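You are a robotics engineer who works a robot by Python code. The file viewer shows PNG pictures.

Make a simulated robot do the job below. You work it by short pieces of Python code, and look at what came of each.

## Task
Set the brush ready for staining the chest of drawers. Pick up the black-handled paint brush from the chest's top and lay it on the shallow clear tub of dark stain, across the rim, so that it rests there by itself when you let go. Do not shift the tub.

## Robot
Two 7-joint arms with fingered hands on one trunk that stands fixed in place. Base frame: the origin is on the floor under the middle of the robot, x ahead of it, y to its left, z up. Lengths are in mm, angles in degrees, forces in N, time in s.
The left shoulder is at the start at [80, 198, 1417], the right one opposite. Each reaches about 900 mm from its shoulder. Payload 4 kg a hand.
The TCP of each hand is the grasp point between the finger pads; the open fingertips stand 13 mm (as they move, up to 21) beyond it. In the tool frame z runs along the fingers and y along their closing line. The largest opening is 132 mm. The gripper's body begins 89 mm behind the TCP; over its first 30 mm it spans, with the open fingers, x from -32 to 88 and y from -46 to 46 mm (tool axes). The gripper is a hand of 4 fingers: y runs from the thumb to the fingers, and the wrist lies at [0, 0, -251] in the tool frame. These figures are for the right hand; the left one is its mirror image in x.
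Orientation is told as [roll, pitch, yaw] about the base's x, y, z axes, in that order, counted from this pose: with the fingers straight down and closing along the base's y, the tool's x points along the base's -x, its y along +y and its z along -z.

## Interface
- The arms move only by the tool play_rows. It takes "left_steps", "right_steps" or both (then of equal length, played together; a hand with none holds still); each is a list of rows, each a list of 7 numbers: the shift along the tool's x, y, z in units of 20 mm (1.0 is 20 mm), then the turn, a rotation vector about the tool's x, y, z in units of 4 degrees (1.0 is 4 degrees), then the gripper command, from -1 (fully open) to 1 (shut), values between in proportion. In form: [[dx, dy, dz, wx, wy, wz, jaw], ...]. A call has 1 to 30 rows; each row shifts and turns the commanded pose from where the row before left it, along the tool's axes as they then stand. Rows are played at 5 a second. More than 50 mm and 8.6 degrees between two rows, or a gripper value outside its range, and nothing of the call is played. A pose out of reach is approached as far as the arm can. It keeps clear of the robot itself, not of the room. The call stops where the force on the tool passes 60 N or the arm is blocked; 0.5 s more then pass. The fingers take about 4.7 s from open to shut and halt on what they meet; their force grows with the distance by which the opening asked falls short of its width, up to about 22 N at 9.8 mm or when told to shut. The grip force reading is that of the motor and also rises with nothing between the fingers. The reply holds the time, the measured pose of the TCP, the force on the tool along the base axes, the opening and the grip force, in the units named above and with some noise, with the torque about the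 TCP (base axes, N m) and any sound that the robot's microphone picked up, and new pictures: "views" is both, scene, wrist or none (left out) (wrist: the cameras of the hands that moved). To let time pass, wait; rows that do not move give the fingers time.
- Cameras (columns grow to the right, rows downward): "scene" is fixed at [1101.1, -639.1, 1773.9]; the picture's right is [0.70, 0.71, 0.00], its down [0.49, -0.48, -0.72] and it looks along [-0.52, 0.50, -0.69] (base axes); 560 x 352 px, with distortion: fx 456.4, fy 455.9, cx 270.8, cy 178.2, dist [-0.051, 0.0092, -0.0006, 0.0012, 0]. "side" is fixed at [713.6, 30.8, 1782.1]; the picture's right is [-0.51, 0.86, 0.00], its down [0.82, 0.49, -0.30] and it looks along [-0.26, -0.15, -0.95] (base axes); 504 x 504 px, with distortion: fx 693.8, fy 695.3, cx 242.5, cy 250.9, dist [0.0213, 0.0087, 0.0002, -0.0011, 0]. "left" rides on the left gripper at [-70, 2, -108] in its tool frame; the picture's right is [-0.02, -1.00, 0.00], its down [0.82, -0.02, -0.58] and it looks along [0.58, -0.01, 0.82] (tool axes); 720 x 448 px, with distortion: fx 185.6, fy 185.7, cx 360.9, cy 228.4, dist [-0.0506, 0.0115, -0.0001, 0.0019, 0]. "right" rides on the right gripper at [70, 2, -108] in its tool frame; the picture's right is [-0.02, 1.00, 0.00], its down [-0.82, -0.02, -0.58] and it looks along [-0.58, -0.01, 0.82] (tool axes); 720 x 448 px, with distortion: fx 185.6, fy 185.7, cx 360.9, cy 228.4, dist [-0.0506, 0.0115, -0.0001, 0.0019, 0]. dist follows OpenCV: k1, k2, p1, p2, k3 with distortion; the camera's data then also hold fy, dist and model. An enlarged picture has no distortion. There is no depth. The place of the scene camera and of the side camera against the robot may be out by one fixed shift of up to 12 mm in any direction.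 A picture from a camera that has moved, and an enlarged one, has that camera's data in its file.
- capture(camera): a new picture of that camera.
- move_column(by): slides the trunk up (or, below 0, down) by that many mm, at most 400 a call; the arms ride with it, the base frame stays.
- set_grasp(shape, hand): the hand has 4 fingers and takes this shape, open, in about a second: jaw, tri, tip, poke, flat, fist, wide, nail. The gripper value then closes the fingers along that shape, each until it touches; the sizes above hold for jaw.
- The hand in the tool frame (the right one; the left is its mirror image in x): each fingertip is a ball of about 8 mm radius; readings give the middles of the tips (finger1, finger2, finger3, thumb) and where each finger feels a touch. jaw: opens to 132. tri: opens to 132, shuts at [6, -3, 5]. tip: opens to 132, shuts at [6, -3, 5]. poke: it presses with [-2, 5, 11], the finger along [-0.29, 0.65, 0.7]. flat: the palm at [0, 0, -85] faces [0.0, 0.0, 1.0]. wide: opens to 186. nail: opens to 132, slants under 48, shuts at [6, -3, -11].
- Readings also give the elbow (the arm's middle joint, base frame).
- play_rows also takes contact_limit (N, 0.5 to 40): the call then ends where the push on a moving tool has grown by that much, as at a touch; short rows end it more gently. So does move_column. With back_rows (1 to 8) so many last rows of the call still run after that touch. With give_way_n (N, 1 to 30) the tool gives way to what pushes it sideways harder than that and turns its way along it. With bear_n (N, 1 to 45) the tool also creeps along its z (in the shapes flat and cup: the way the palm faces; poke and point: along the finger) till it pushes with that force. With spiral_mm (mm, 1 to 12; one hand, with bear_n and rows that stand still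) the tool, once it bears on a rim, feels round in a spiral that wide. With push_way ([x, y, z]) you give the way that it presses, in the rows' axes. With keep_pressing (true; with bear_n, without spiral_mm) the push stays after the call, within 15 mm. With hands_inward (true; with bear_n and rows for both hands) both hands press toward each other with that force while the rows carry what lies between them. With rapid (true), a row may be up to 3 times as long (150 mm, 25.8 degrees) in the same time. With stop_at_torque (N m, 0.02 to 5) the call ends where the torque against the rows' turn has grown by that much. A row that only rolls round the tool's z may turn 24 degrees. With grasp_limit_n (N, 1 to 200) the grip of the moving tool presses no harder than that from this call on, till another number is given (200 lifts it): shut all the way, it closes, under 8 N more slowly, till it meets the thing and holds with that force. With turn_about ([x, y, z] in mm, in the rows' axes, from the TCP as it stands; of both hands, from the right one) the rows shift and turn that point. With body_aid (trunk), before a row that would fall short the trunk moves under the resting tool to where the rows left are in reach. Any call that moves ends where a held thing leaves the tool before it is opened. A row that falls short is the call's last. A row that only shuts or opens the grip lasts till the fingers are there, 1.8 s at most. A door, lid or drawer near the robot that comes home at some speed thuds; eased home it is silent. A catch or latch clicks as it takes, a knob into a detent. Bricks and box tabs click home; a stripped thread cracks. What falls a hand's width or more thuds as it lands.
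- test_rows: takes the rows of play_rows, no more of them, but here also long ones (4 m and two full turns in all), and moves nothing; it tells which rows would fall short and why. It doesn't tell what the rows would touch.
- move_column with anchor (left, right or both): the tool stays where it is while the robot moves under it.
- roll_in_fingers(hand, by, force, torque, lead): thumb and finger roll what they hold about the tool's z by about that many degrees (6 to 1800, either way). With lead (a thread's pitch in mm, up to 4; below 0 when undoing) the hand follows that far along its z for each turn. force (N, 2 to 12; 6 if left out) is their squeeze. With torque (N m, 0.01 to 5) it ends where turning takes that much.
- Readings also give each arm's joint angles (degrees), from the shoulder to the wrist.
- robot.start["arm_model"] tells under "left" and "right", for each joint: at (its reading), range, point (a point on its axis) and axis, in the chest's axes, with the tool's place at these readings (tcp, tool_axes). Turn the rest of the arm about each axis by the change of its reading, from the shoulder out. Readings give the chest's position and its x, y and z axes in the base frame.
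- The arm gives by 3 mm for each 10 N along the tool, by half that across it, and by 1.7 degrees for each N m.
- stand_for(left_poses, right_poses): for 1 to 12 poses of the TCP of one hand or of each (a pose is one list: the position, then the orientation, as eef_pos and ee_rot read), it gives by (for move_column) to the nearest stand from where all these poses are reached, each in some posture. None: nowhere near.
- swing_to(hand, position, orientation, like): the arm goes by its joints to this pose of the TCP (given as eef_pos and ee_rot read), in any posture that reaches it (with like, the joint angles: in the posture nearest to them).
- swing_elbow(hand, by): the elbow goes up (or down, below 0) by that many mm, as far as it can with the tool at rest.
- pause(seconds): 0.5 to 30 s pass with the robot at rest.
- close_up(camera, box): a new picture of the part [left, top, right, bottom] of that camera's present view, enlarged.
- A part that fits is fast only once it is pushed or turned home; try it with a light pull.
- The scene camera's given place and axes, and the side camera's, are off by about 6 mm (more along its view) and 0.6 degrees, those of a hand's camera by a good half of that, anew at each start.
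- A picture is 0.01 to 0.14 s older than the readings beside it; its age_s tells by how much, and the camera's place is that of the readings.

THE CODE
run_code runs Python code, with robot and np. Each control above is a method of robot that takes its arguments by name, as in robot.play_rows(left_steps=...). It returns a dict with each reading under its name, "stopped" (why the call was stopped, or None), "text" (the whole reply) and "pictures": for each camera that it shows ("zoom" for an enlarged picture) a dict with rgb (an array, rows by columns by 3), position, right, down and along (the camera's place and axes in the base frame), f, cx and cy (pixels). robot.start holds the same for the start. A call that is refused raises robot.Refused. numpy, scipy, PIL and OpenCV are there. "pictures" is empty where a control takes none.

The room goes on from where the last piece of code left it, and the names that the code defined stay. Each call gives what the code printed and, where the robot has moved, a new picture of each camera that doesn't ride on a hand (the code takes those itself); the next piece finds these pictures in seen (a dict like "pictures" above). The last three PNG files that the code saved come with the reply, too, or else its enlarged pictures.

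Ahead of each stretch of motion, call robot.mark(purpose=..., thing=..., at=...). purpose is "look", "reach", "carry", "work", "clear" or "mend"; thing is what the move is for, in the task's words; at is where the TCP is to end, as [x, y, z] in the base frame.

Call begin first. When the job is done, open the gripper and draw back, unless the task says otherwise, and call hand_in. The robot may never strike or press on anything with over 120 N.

Request:
begin()

```text
The code runs in /workdir/runs/start0.
t: 0.0
left_eef_pos: [621.0, 136.7, 1102.5]
left_ee_rot: [0.0, 0.0, 0.0]
left_ft_force: [-0.1, 1.0, 0.2]
left_torque: [0.02, 0.02, 0.03]
left_grip_width: 132.0
left_finger_force: 0.0
left_shape: jaw
left_fingertips: [[-18.0, 73.7, 5.4], [18.3, 73.5, 4.5], [18.8, -74.6, 4.7], [-18.3, -74.2, 4.8]]
left_joint angles: [-6.5, 26.5, 52.1, 34.4, 119.4, 148.6, -144.2]
left_elbow: [325.1, 170.7, 1268.9]
right_eef_pos: [337.4, -194.6, 1076.4]
right_ee_rot: [-0.1, -0.1, 0.0]
right_ft_force: [-0.7, 0.4, -0.1]
right_torque: [0.03, 0.01, -0.02]
right_grip_width: 131.9
right_finger_force: 0.1
right_shape: jaw
right_fingertips: [[17.8, 73.4, 5.1], [-18.1, 74.3, 4.9], [-17.7, -73.9, 5.1], [18.0, -73.3, 5.0]]
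right_joint angles: [-0.7, -63.0, 94.2, 87.0, 105.7, 163.9, 16.4]
right_elbow: [44.9, -197.9, 1216.3]
trunk travel left (down, up): [-827.0, 13.0]
chest position: [3.2, -0.6, 1417.8]
chest axes: [[1.0, -0.0002, -0.002], [0.0002, 1.0, 0.0002], [0.002, -0.0002, 1.0]]
at 0 s; pictures: scene, side
```

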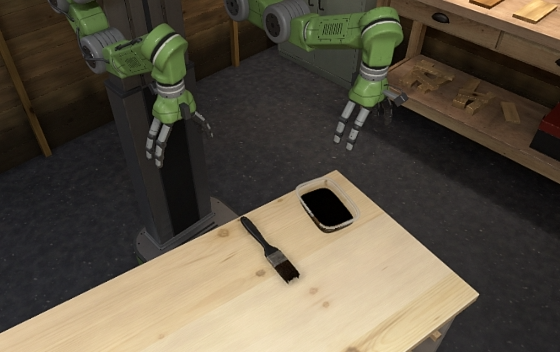

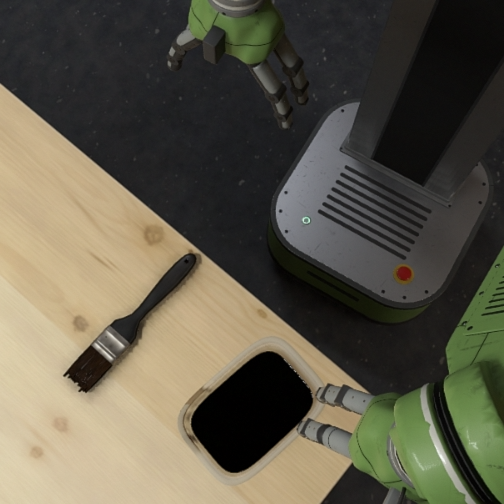

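```python
from PIL import Image
import cv2
print(robot.start.keys())
for k,v in robot.start['pictures'].items():
    print(k, {a:b for a,b in v.items() if a!='rgb'})
print(robot.start['arm_model'])
z1=robot.close_up(camera='side',box=[45,235,215,405])
z2=robot.close_up(camera='side',box=[165,325,335,495])
z3=robot.close_up(camera='scene',box=[230,165,380,295])
for i,z in enumerate([z1,z2,z3]):
    p=z['pictures']['zoom']
    print({a:b for a,b in p.items() if a!='rgb'},p['rgb'].shape)
    Image.fromarray(p['rgb']).save(f'z{i}.png')
```

```text
dict_keys(['stopped', 'text', 't', 'left_eef_pos', 'left_ee_rot', 'left_ft_force', 'left_torque', 'left_grip_width', 'left_finger_force', 'left_shape', 'left_fingertips', 'left_joint angles', 'left_elbow', 'right_eef_pos', 'right_ee_rot', 'right_ft_force', 'right_torque', 'right_grip_width', 'right_finger_force', 'right_shape', 'right_fingertips', 'right_joint angles', 'right_elbow', 'trunk travel left (down, up)', 'chest position', 'chest axes', 'pictures', 'arm_model'])
scene {'position': array([1101.1, -639.1, 1773.9]), 'right': array([0.6994, 0.7147, 0.    ]), 'down': array([ 0.4948, -0.4842, -0.7216]), 'along': array([-0.5157,  0.5047, -0.6923]), 'f': 456.4, 'cx': 270.8, 'cy': 178.2, 'fy': 455.9, 'dist': array([-0.051 ,  0.0092, -0.0006,  0.0012,  0.    ]), 'model': 'radial', 'age_s': 0.055}
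right {'position': array([ 267. , -194.8, 1185.7]), 'right': array([ 0.0235,  0.9997, -0.0016]), 'down': array([ 0.817 , -0.0183,  0.5764]), 'along': array([ 0.5763, -0.0148, -0.8171]), 'f': 185.6, 'cx': 360.9, 'cy': 228.4, 'fy': 185.7, 'dist': array([-0.0506,  0.0115, -0.0001,  0.0019,  0.    ]), 'model': 'radial', 'age_s': 0.026}
left {'position': array([ 691.5,  138.2, 1208.9]), 'right': array([ 0.0244, -0.9997,  0.0013]), 'down': array([-0.8147, -0.0191,  0.5794]), 'along': array([-0.5793, -0.0151, -0.815 ]), 'f': 185.6, 'cx': 360.9, 'cy': 228.4, 'fy': 185.7, 'dist': array([-0.0506,  0.0115, -0.0001,  0.0019,  0.    ]), 'model': 'radial', 'age_s': 0.031}
side {'position': array([ 713.6,   30.8, 1782.1]), 'right': array([-0.5111,  0.8595,  0.    ]), 'down': array([ 0.8194,  0.4872, -0.302 ]), 'along': array([-0.2596, -0.1543, -0.9533]), 'f': 693.8, 'cx': 242.5, 'cy': 250.9, 'fy': 695.3, 'dist': array([ 0.0213,  0.0087,  0.0002, -0.0011,  0.    ]), 'model': 'radial', 'age_s': 0.077}
{'left': {'at': [-6.47, 26.52, 52.06, 34.41, 119.37, 148.56, -144.16], 'range': [[-107.0, 107.0], [-66.0, 124.0], [-26.0, 95.0], [2.0, 147.0], [-164.0, 164.0], [-164.0, 164.0], [-172.0, 172.0]], 'point': [[77.0, 197.8, 100.3], [77.2, 197.8, 0.3], [152.0, 189.3, -149.9], [322.6, 170.0, -147.4], [425.9, 158.2, -142.3], [615.5, 136.7, -60.8], [615.7, 136.7, -130.8]], 'axis': [[-0.002, 0.0002, 1.0], [-0.1127, -0.9936, 0.0], [-0.1127, -0.9936, 0.0], [-0.1127, -0.9936, 0.0], [-0.9139, 0.1037, -0.3924], [-0.7035, 0.5073, 0.4978], [-0.0031, 0.0004, 1.0]], 'slides': [False, False, False, False, False, False, False], 'tcp': [616.3, 136.6, -312.2], 'tool_axes': [[-1.0, 0.0001, -0.0031], [0.0001, 1.0, -0.0004], [0.0031, -0.0004, -1.0]]}, 'right': {'at': [-0.71, -63.0, 94.18, 86.95, 105.71, 163.86, 16.43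], 'range': [[-107.0, 107.0], [-66.0, 124.0], [-26.0, 95.0], [2.0, 147.0], [-164.0, 164.0], [-164.0, 164.0], [-172.0, 172.0]], 'point': [[77.0, -197.2, 100.4], [77.2, -197.2, 0.3], [-72.3, -199.1, -76.2], [45.7, -197.7, -201.0], [148.7, -196.4, -186.5], [331.5, -194.1, -88.4], [331.8, -194.3, -158.4]], 'axis': [[0.002, -0.0002, -1.0], [0.0123, -0.9999, 0.0002], [0.0123, -0.9999, 0.0002], [0.0123, -0.9999, 0.0002], [0.8809, 0.011, 0.4732], [0.8321, 0.2446, -0.4977], [0.0035, -0.0019, -1.0]], 'slides': [False, False, False, False, False, False, False], 'tcp': [332.4, -194.6, -339.7], 'tool_axes': [[-1.0, -0.0008, -0.0035], [-0.0008, 1.0, -0.002], [0.0035, -0.0019, -1.0]]}}
{'position': array([ 713.6,   30.8, 1782.1]), 'right': array([-0.5111,  0.8595,  0.    ]), 'down': array([ 0.8194,  0.4872, -0.302 ]), 'along': array([-0.2596, -0.1543, -0.9533]), 'f': 2062.5, 'cx': 585.4, 'cy': 47.2, 'age_s': 0.077} (504, 504, 3)
{'position': array([ 713.6,   30.8, 1782.1]), 'right': array([-0.5111,  0.8595,  0.    ]), 'down': array([ 0.8194,  0.4872, -0.302 ]), 'along': array([-0.2596, -0.1543, -0.9533]), 'f': 2057.5, 'cx': 229.6, 'cy': -217.7, 'age_s': 0.077} (504, 504, 3)
{'position': array([1101.1, -639.1, 1773.9]), 'right': array([0.6994, 0.7147, 0.    ]), 'down': array([ 0.4948, -0.4842, -0.7216]), 'along': array([-0.5157,  0.5047, -0.6923]), 'f': 1221.0, 'cx': 187.9, 'cy': 35.2, 'age_s': 0.055} (350, 560, 3)
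at 0 s; pictures: z0.png, z1.png, z2.png
```

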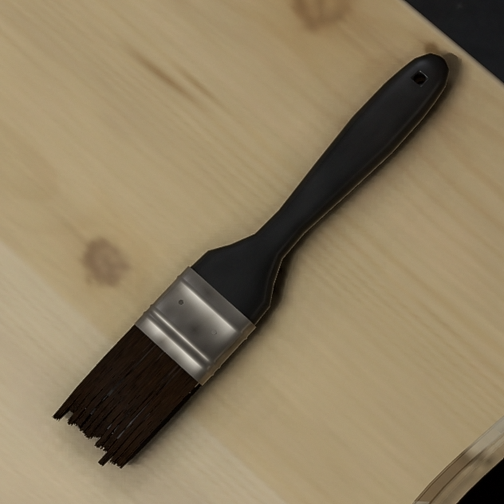

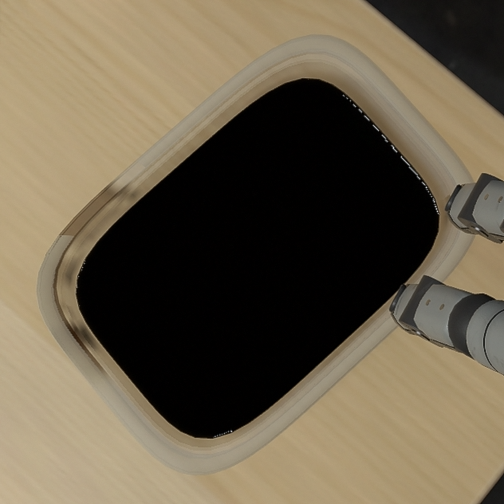

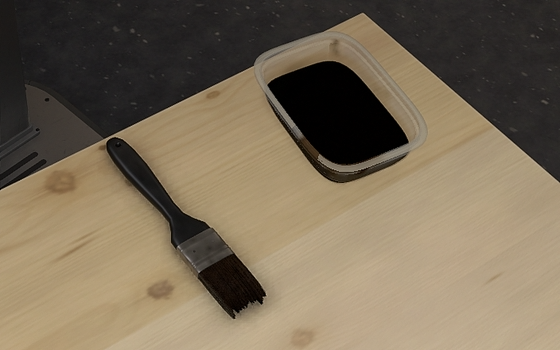

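```python
Z={}
Z['side_brush']=z1['pictures']['zoom'];Z['side_tub']=z2['pictures']['zoom'];Z['scene_all']=z3['pictures']['zoom']
def zoom(name,cam,box,scale=2):
    p=robot.close_up(camera=cam,box=box)['pictures']['zoom'];Z[name]=p
    im=Image.fromarray(p['rgb']); im=im.resize((im.width*scale,im.height*scale),Image.LANCZOS); im.save(name+'.png')
    print(name,{a:b for a,b in p.items() if a!='rgb'},p['rgb'].shape)
    return p
def cap(name,cam,scale=2):
    p=robot.capture(camera=cam)['pictures'][cam];Z[name]=p
    im=Image.fromarray(p['rgb']); im=im.resize((im.width*scale,im.height*scale),Image.LANCZOS); im.save(name+'.png')
    return p
cap('L0','left');cap('R0','right');
zoom('scene_tub','scene',[280,172,380,235]);
```

```text
scene_tub {'position': array([1101.1, -639.1, 1773.9]), 'right': array([0.6994, 0.7147, 0.    ]), 'down': array([ 0.4948, -0.4842, -0.7216]), 'along': array([-0.5157,  0.5047, -0.6923]), 'f': 2525.2, 'cx': -48.5, 'cy': 34.0, 'age_s': 0.055} (350, 560, 3)
at 0 s; pictures: L0.png, R0.png, scene_tub.png
```

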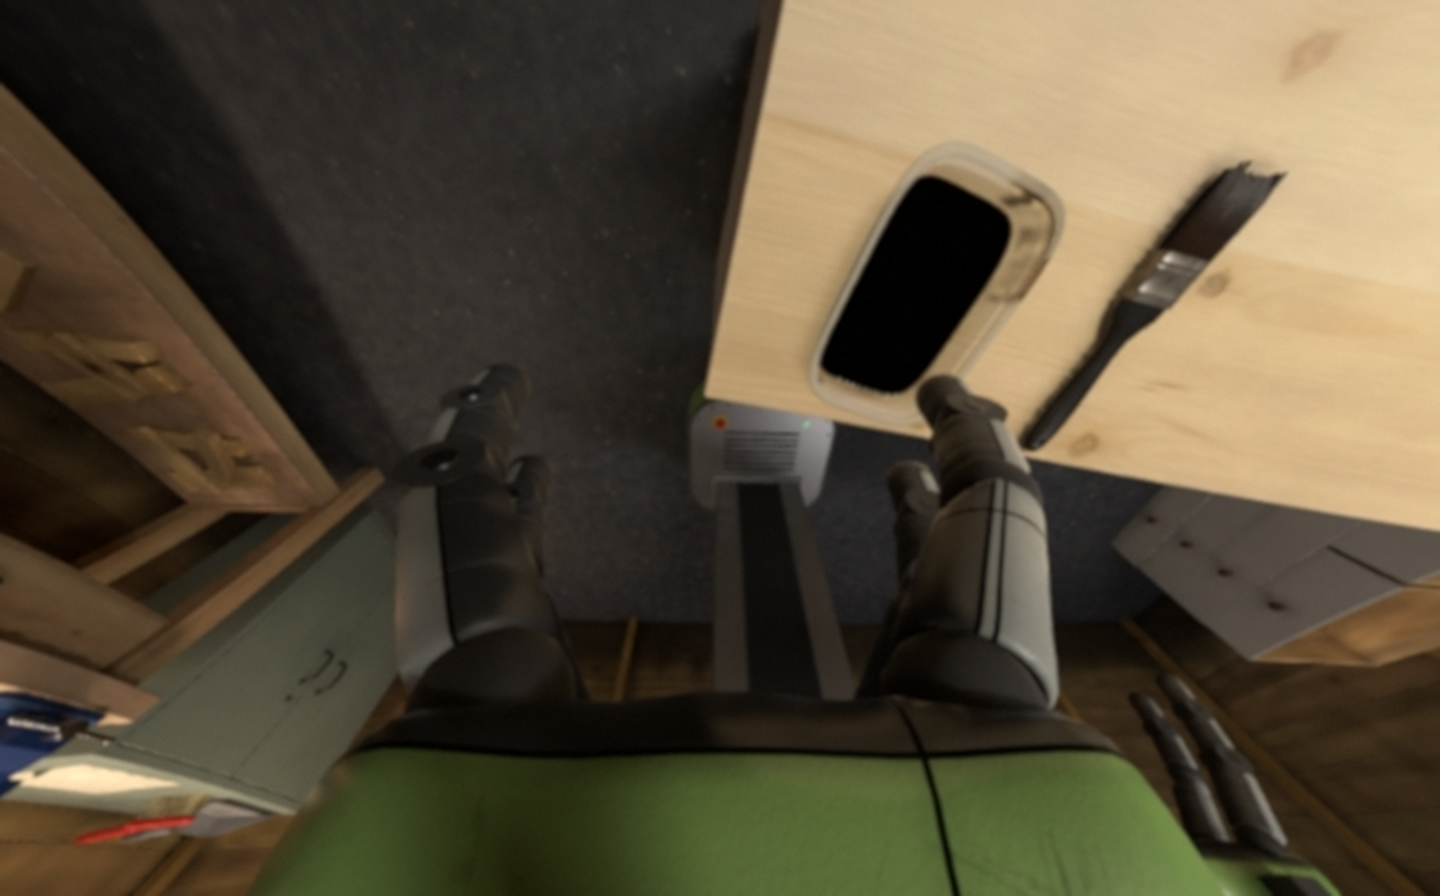

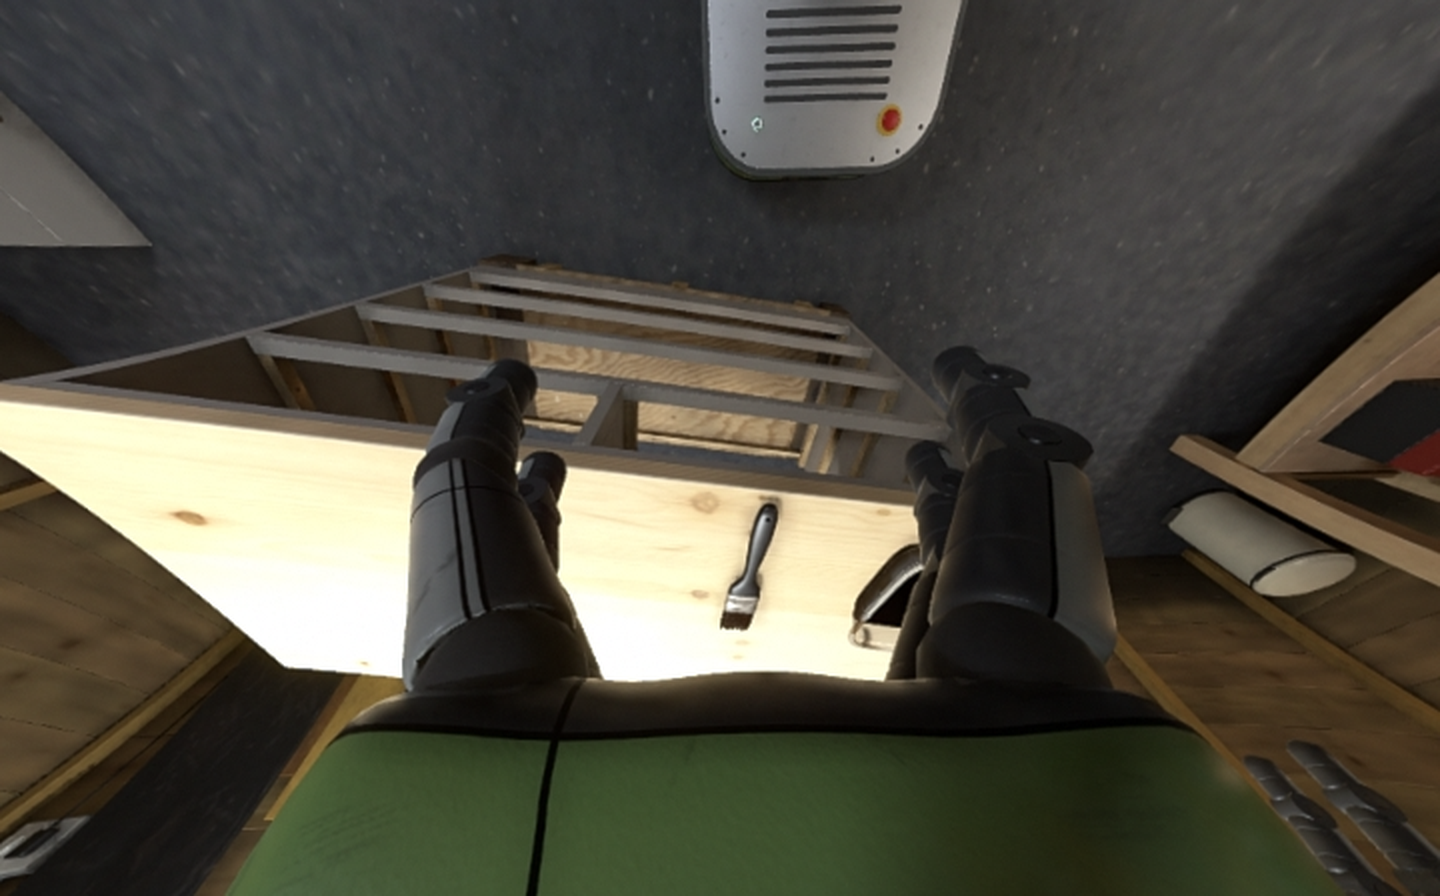

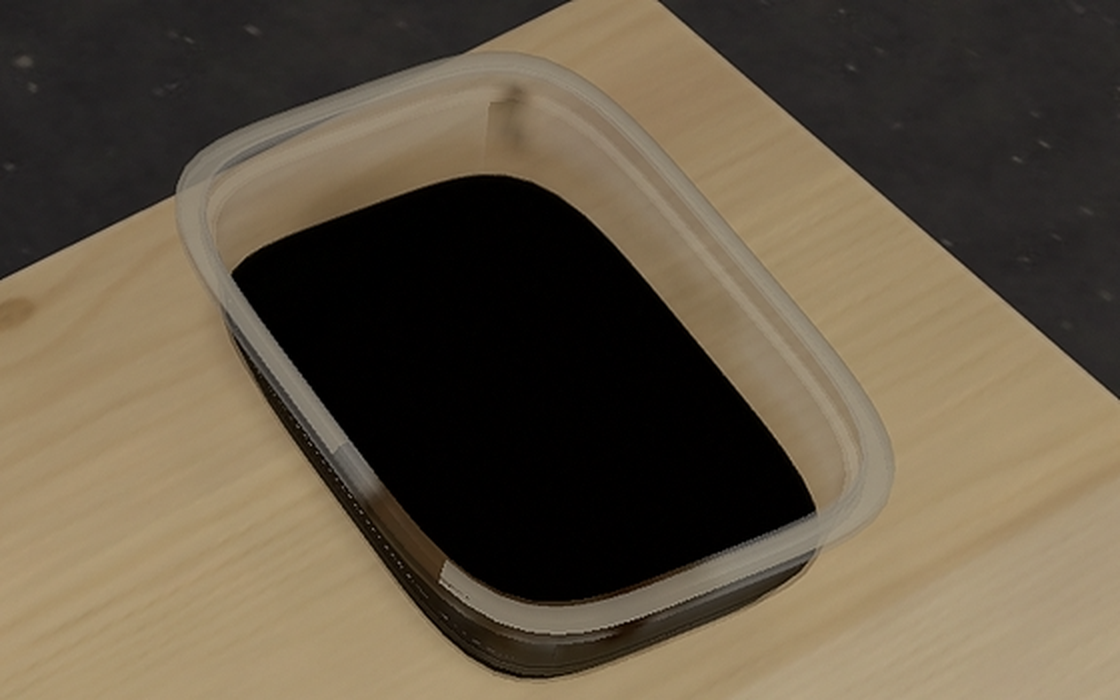

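```python
zoom('scene_brush','scene',[205,208,337,291]);
zoom('side_brush','side',[45,235,215,405]);
zoom('side_tub','side',[165,325,335,495]);
```

```text
scene_brush {'position': array([1101.1, -639.1, 1773.9]), 'right': array([0.6994, 0.7147, 0.    ]), 'down': array([ 0.4948, -0.4842, -0.7216]), 'along': array([-0.5157,  0.5047, -0.6923]), 'f': 1909.9, 'cx': 279.2, 'cy': -125.0, 'age_s': 0.055} (350, 560, 3)
side_brush {'position': array([ 713.6,   30.8, 1782.1]), 'right': array([-0.5111,  0.8595,  0.    ]), 'down': array([ 0.8194,  0.4872, -0.302 ]), 'along': array([-0.2596, -0.1543, -0.9533]), 'f': 2062.5, 'cx': 585.4, 'cy': 47.2, 'age_s': 0.077} (504, 504, 3)
side_tub {'position': array([ 713.6,   30.8, 1782.1]), 'right': array([-0.5111,  0.8595,  0.    ]), 'down': array([ 0.8194,  0.4872, -0.302 ]), 'along': array([-0.2596, -0.1543, -0.9533]), 'f': 2057.5, 'cx': 229.6, 'cy': -217.7, 'age_s': 0.077} (504, 504, 3)
at 0 s; pictures: scene_brush.png, side_brush.png, side_tub.png
```

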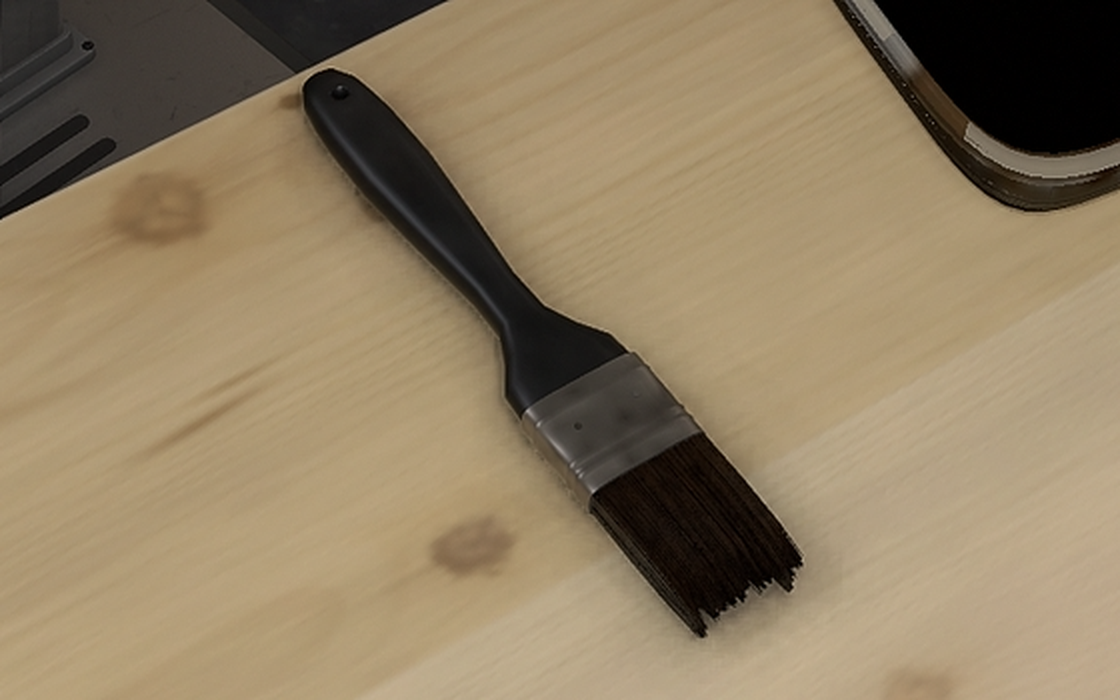

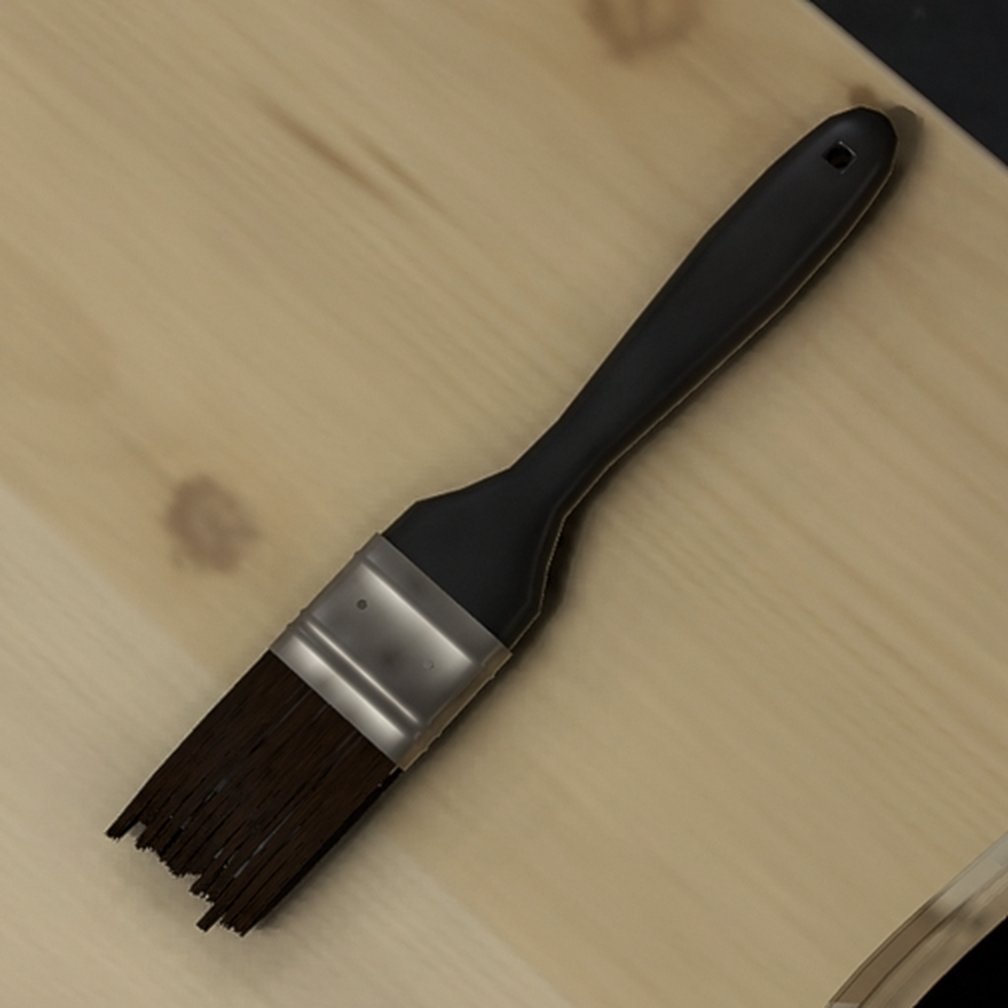

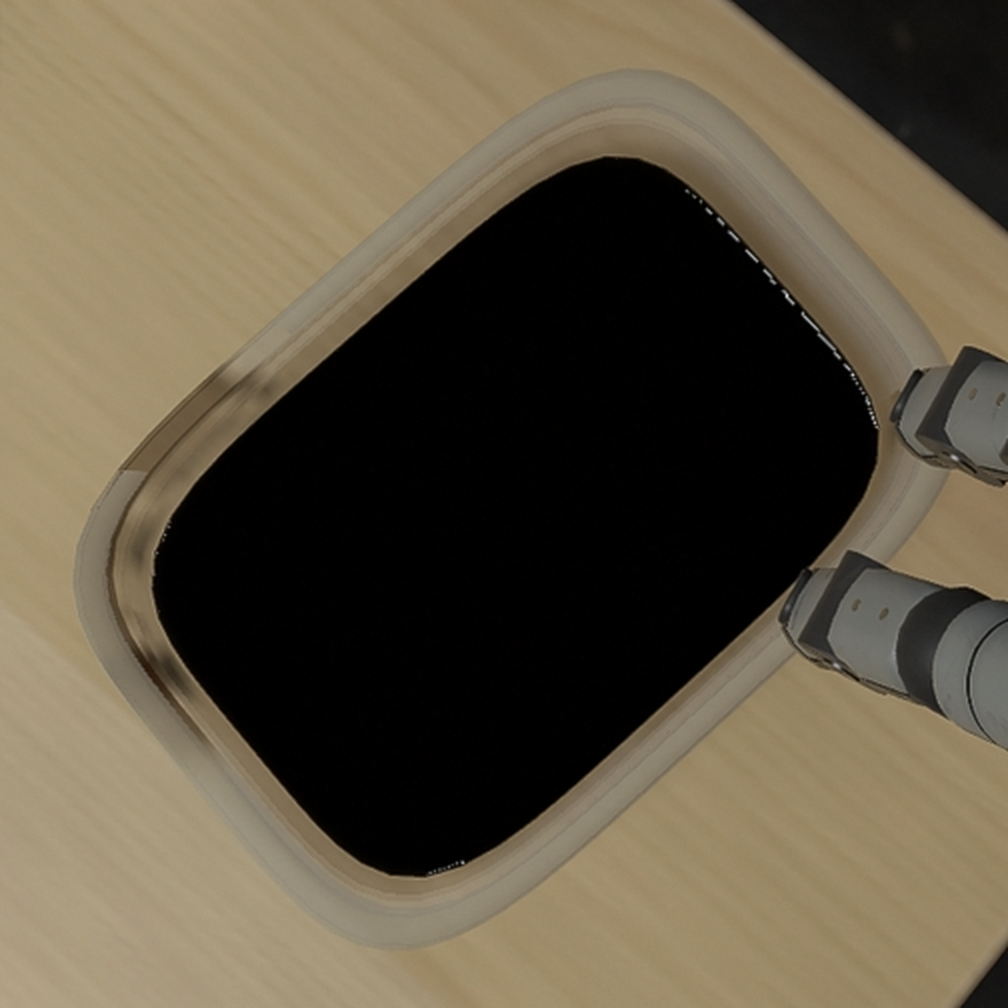

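```python
def ray(p,u,v,s=2):
    u=(u+0.5)/s-0.5; v=(v+0.5)/s-0.5
    K=np.array([[p['f'],0,p['cx']],[0,p.get('fy',p['f']),p['cy']],[0,0,1]])
    d=p.get('dist',np.zeros(5))
    xy=cv2.undistortPointsIter(np.array([[[u,v]]],float),K,np.array(d,float),None,None,(3,100,1e-9))[0,0]
    r=p['right']*xy[0]+p['down']*xy[1]+p['along']
    return np.array(p['position']),r/np.linalg.norm(r)
def tri(obs):
    A=np.zeros((3,3));b=np.zeros(3);rs=[]
    for n,u,v in obs:
        o,d=ray(Z[n],u,v);M=np.eye(3)-np.outer(d,d);A+=M;b+=M@o;rs.append((o,M))
    x=np.linalg.solve(A,b)
    return x.round(1),[round(float(np.linalg.norm(M@(x-o))),1) for o,M in rs]
def onz(n,u,v,z,s=2):
    o,d=ray(Z[n],u,v,s);return o+d*(z-o[2])/d[2]
def proj(p,X,s=2):
    X=np.atleast_2d(X)-p['position']
    c=np.stack([X@p['right'],X@p['down'],X@p['along']],1)
    K=np.array([[p['f'],0,p['cx']],[0,p.get('fy',p['f']),p['cy']],[0,0,1]])
    uv=cv2.projectPoints(c,np.zeros(3),np.zeros(3),K,np.array(p.get('dist',np.zeros(5)),float))[0][:,0]
    return (uv+0.5)*s-0.5
pts={
'hole':[('scene_brush',340,93),('side_brush',839,156),('R0',767,517)],
'rivet':[('scene_brush',578,426),('side_brush',362,604)],
'fer_a':[('scene_brush',526,412),('side_brush',382,535)],
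'fer_b':[('scene_brush',632,352),('side_brush',508,648)],
'fer_c':[('scene_brush',595,493),('side_brush',272,648)],
'fer_d':[('scene_brush',702,432),('side_brush',400,767)],
'knot1':[('scene_brush',473,547),('side_brush',210,526),('L0',1214,285),('R0',701,594)],
'knot2':[('scene_brush',160,208),('side_brush',642,5),('L0',1085,444),('R0',705,501)],
'brtip':[('scene_brush',702,635),('side_brush',111,835),('L0',1284,174)],
}
for k,o in pts.items():
    print(k,tri(o[:2]),tri(o))
    if len(o)==4: print('   hands',tri(o[2:]))
```

```text
hole (array([ 526.5, -164.7,  920.6]), [1.8, 1.8]) (array([ 526.3, -162.1,  920.9]), [3.6, 2.5, 4.8])
rivet (array([ 661.3, -198.7,  921.2]), [2.0, 2.0]) (array([ 661.3, -198.7,  921.2]), [2.0, 2.0])
fer_a (array([ 646.6, -204.2,  918.4]), [2.1, 2.1]) (array([ 646.6, -204.2,  918.4]), [2.1, 2.1])
fer_b (array([ 652.6, -168.2,  917.5]), [2.6, 2.6]) (array([ 652.6, -168.2,  917.5]), [2.6, 2.6])
fer_c (array([ 678.9, -210. ,  919.4]), [1.7, 1.7]) (array([ 678.9, -210. ,  919.4]), [1.7, 1.7])
fer_d (array([ 685. , -173.8,  917.6]), [2.6, 2.6]) (array([ 685. , -173.8,  917.6]), [2.6, 2.6])
knot1 (array([ 663.1, -239.9,  908. ]), [2.1, 2.1]) (array([ 660.2, -236.6,  912.7]), [6.1, 5.0, 8.5, 6.4])
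   hands (array([ 652.7, -229.6,  920.3]), [0.3, 0.3])
knot2 (array([ 515.6, -224.7,  908.6]), [2.8, 2.8]) (array([ 513. , -222.3,  911.7]), [4.4, 5.6, 6.9, 4.2])
   hands (array([ 508.3, -218.3,  917.5]), [1.0, 1.0])
brtip (array([ 727.9, -218.4,  913.8]), [2.2, 2.2]) (array([ 723.9, -219.3,  915.6]), [2.6, 6.4, 8.5])
at 0 s; pictures: none, as the robot has not moved
```

```python
zoom('L_tub','left',[345,60,605,222]);
zoom('L_brush','left',[450,70,720,238]);
zoom('R_brush','right',[310,235,470,335]);
```

```text
L_tub {'position': array([ 691.5,  138.2, 1208.9]), 'right': array([ 0.0244, -0.9997,  0.0013]), 'down': array([-0.8147, -0.0191,  0.5794]), 'along': array([-0.5793, -0.0151, -0.815 ]), 'f': 489.3, 'cx': 44.3, 'cy': 465.9, 'age_s': 0.031} (450, 720, 3)
L_brush {'position': array([ 691.5,  138.2, 1208.9]), 'right': array([ 0.0244, -0.9997,  0.0013]), 'down': array([-0.8147, -0.0191,  0.5794]), 'along': array([-0.5793, -0.0151, -0.815 ]), 'f': 472.6, 'cx': -217.9, 'cy': 424.2, 'age_s': 0.031} (450, 720, 3)
R_brush {'position': array([ 267. , -194.8, 1185.7]), 'right': array([ 0.0235,  0.9997, -0.0016]), 'down': array([ 0.817 , -0.0183,  0.5764]), 'along': array([ 0.5763, -0.0148, -0.8171]), 'f': 810.9, 'cx': 229.2, 'cy': -29.0, 'age_s': 0.026} (450, 720, 3)
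at 0 s; pictures: L_tub.png, L_brush.png, R_brush.png
```

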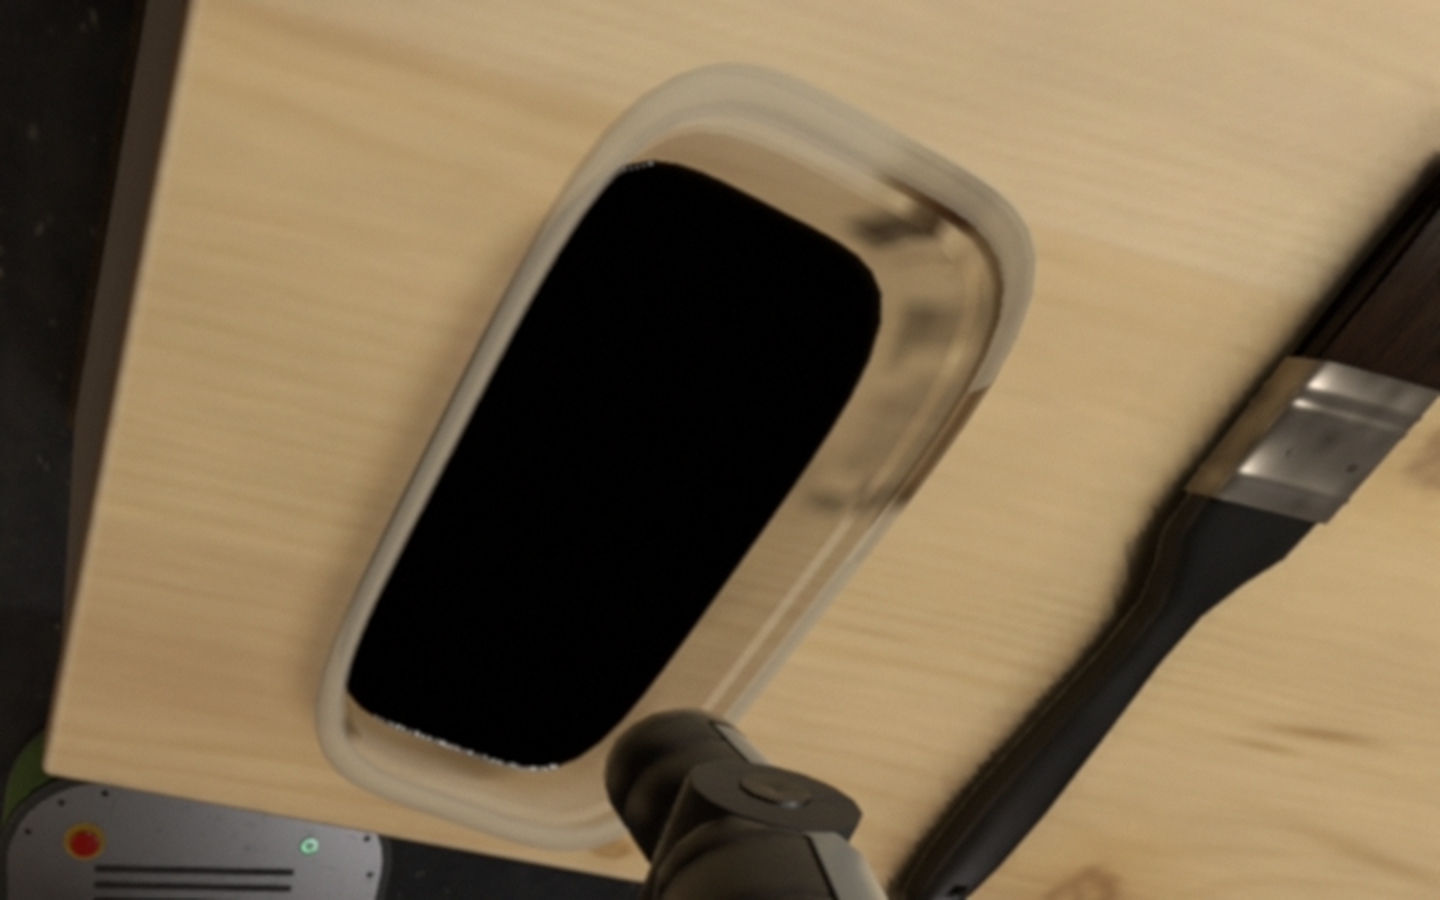

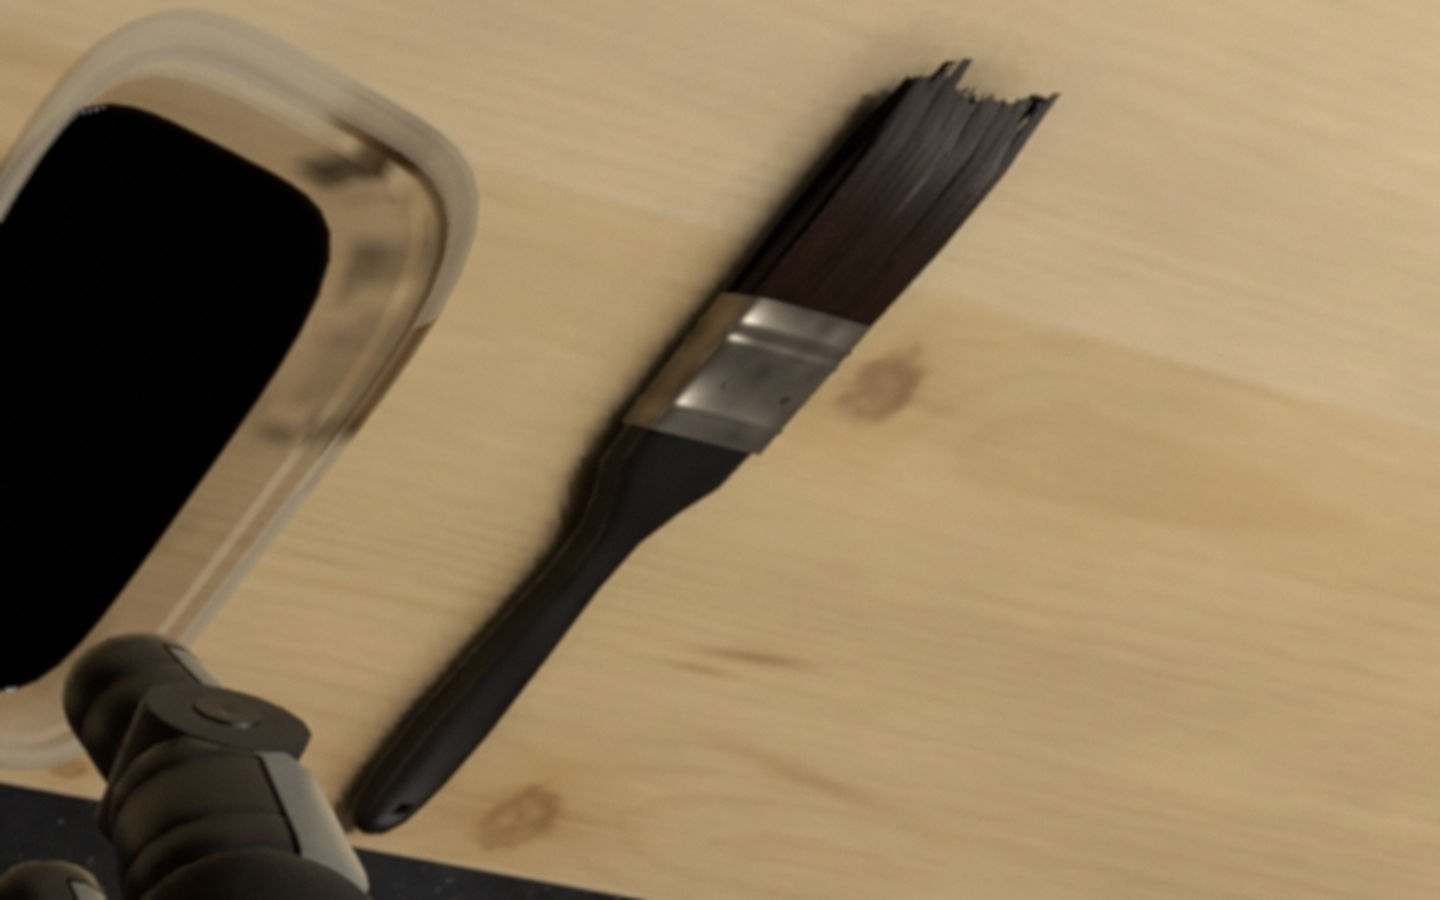

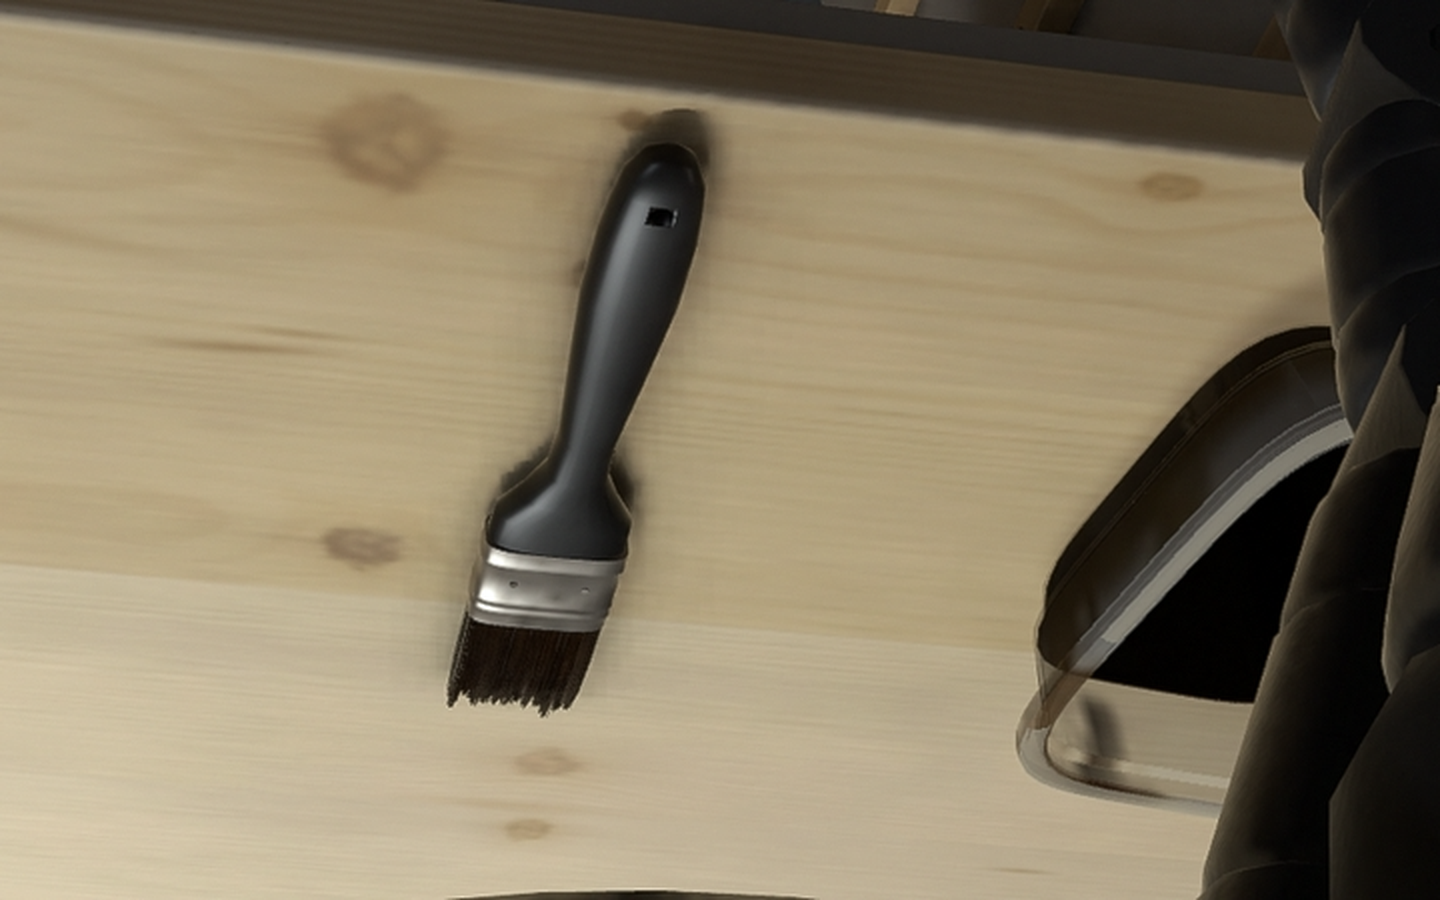

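```python
from scipy.spatial.transform import Rotation as Rot
R0=np.diag([-1.,1,-1])
def Rof(rpy): return Rot.from_euler('xyz',rpy,degrees=True).as_matrix()@R0
st=robot.start
tips={h:np.array(st[h+'_eef_pos'])+np.array(st[h+'_fingertips'])@Rof(st[h+'_ee_rot']).T for h in['left','right']}
print(tips)
def overlay(name,X,r=8,out=None):
    p=Z[name];im=np.array(Image.open(name+'.png')).copy()
    for x,uv in zip(np.atleast_2d(X),proj(p,X)):
        d=(x-p['position'])@p['along']
        cv2.circle(im,tuple(int(round(a)) for a in uv),max(1,int(2*p['f']*r/d)),(255,0,0),1)
    Image.fromarray(im).save((out or name)+'.png')
zoom('side_Rh','side',[160,10,320,170]);overlay('side_Rh',tips['right'])
zoom('side_Lh','side',[280,365,370,455]);overlay('side_Lh',tips['left'])
zoom('scene_h','scene',[130,60,380,216]);overlay('scene_h',np.vstack([tips['left'],tips['right']]))
```

```text
{'left': array([[ 639. ,  210.4, 1097.1],
       [ 602.7,  210.2, 1098. ],
       [ 602.2,   62.1, 1097.8],
       [ 639.3,   62.5, 1097.7]]), 'right': array([[ 319.60915186, -121.20901297, 1071.14084178],
       [ 355.50875086, -120.30866527, 1071.40192767],
       [ 355.10864909, -268.50878862, 1071.45988742],
       [ 319.40853076, -267.908615  , 1071.49653169]])}
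side_Rh {'position': array([ 713.6,   30.8, 1782.1]), 'right': array([-0.5111,  0.8595,  0.    ]), 'down': array([ 0.8194,  0.4872, -0.302 ]), 'along': array([-0.2596, -0.1543, -0.9533]), 'f': 2186.8, 'cx': 259.8, 'cy': 756.9, 'age_s': 0.077} (504, 504, 3)
side_Lh {'position': array([ 713.6,   30.8, 1782.1]), 'right': array([-0.5111,  0.8595,  0.    ]), 'down': array([ 0.8194,  0.4872, -0.302 ]), 'along': array([-0.2596, -0.1543, -0.9533]), 'f': 3888.6, 'cx': -210.2, 'cy': -636.4, 'age_s': 0.077} (504, 504, 3)
scene_h {'position': array([1101.1, -639.1, 1773.9]), 'right': array([0.6994, 0.7147, 0.    ]), 'down': array([ 0.4948, -0.4842, -0.7216]), 'along': array([-0.5157,  0.5047, -0.6923]), 'f': 1014.4, 'cx': 316.0, 'cy': 265.1, 'age_s': 0.055} (350, 560, 3)
at 0 s; pictures: side_Rh.png, side_Lh.png, scene_h.png
```

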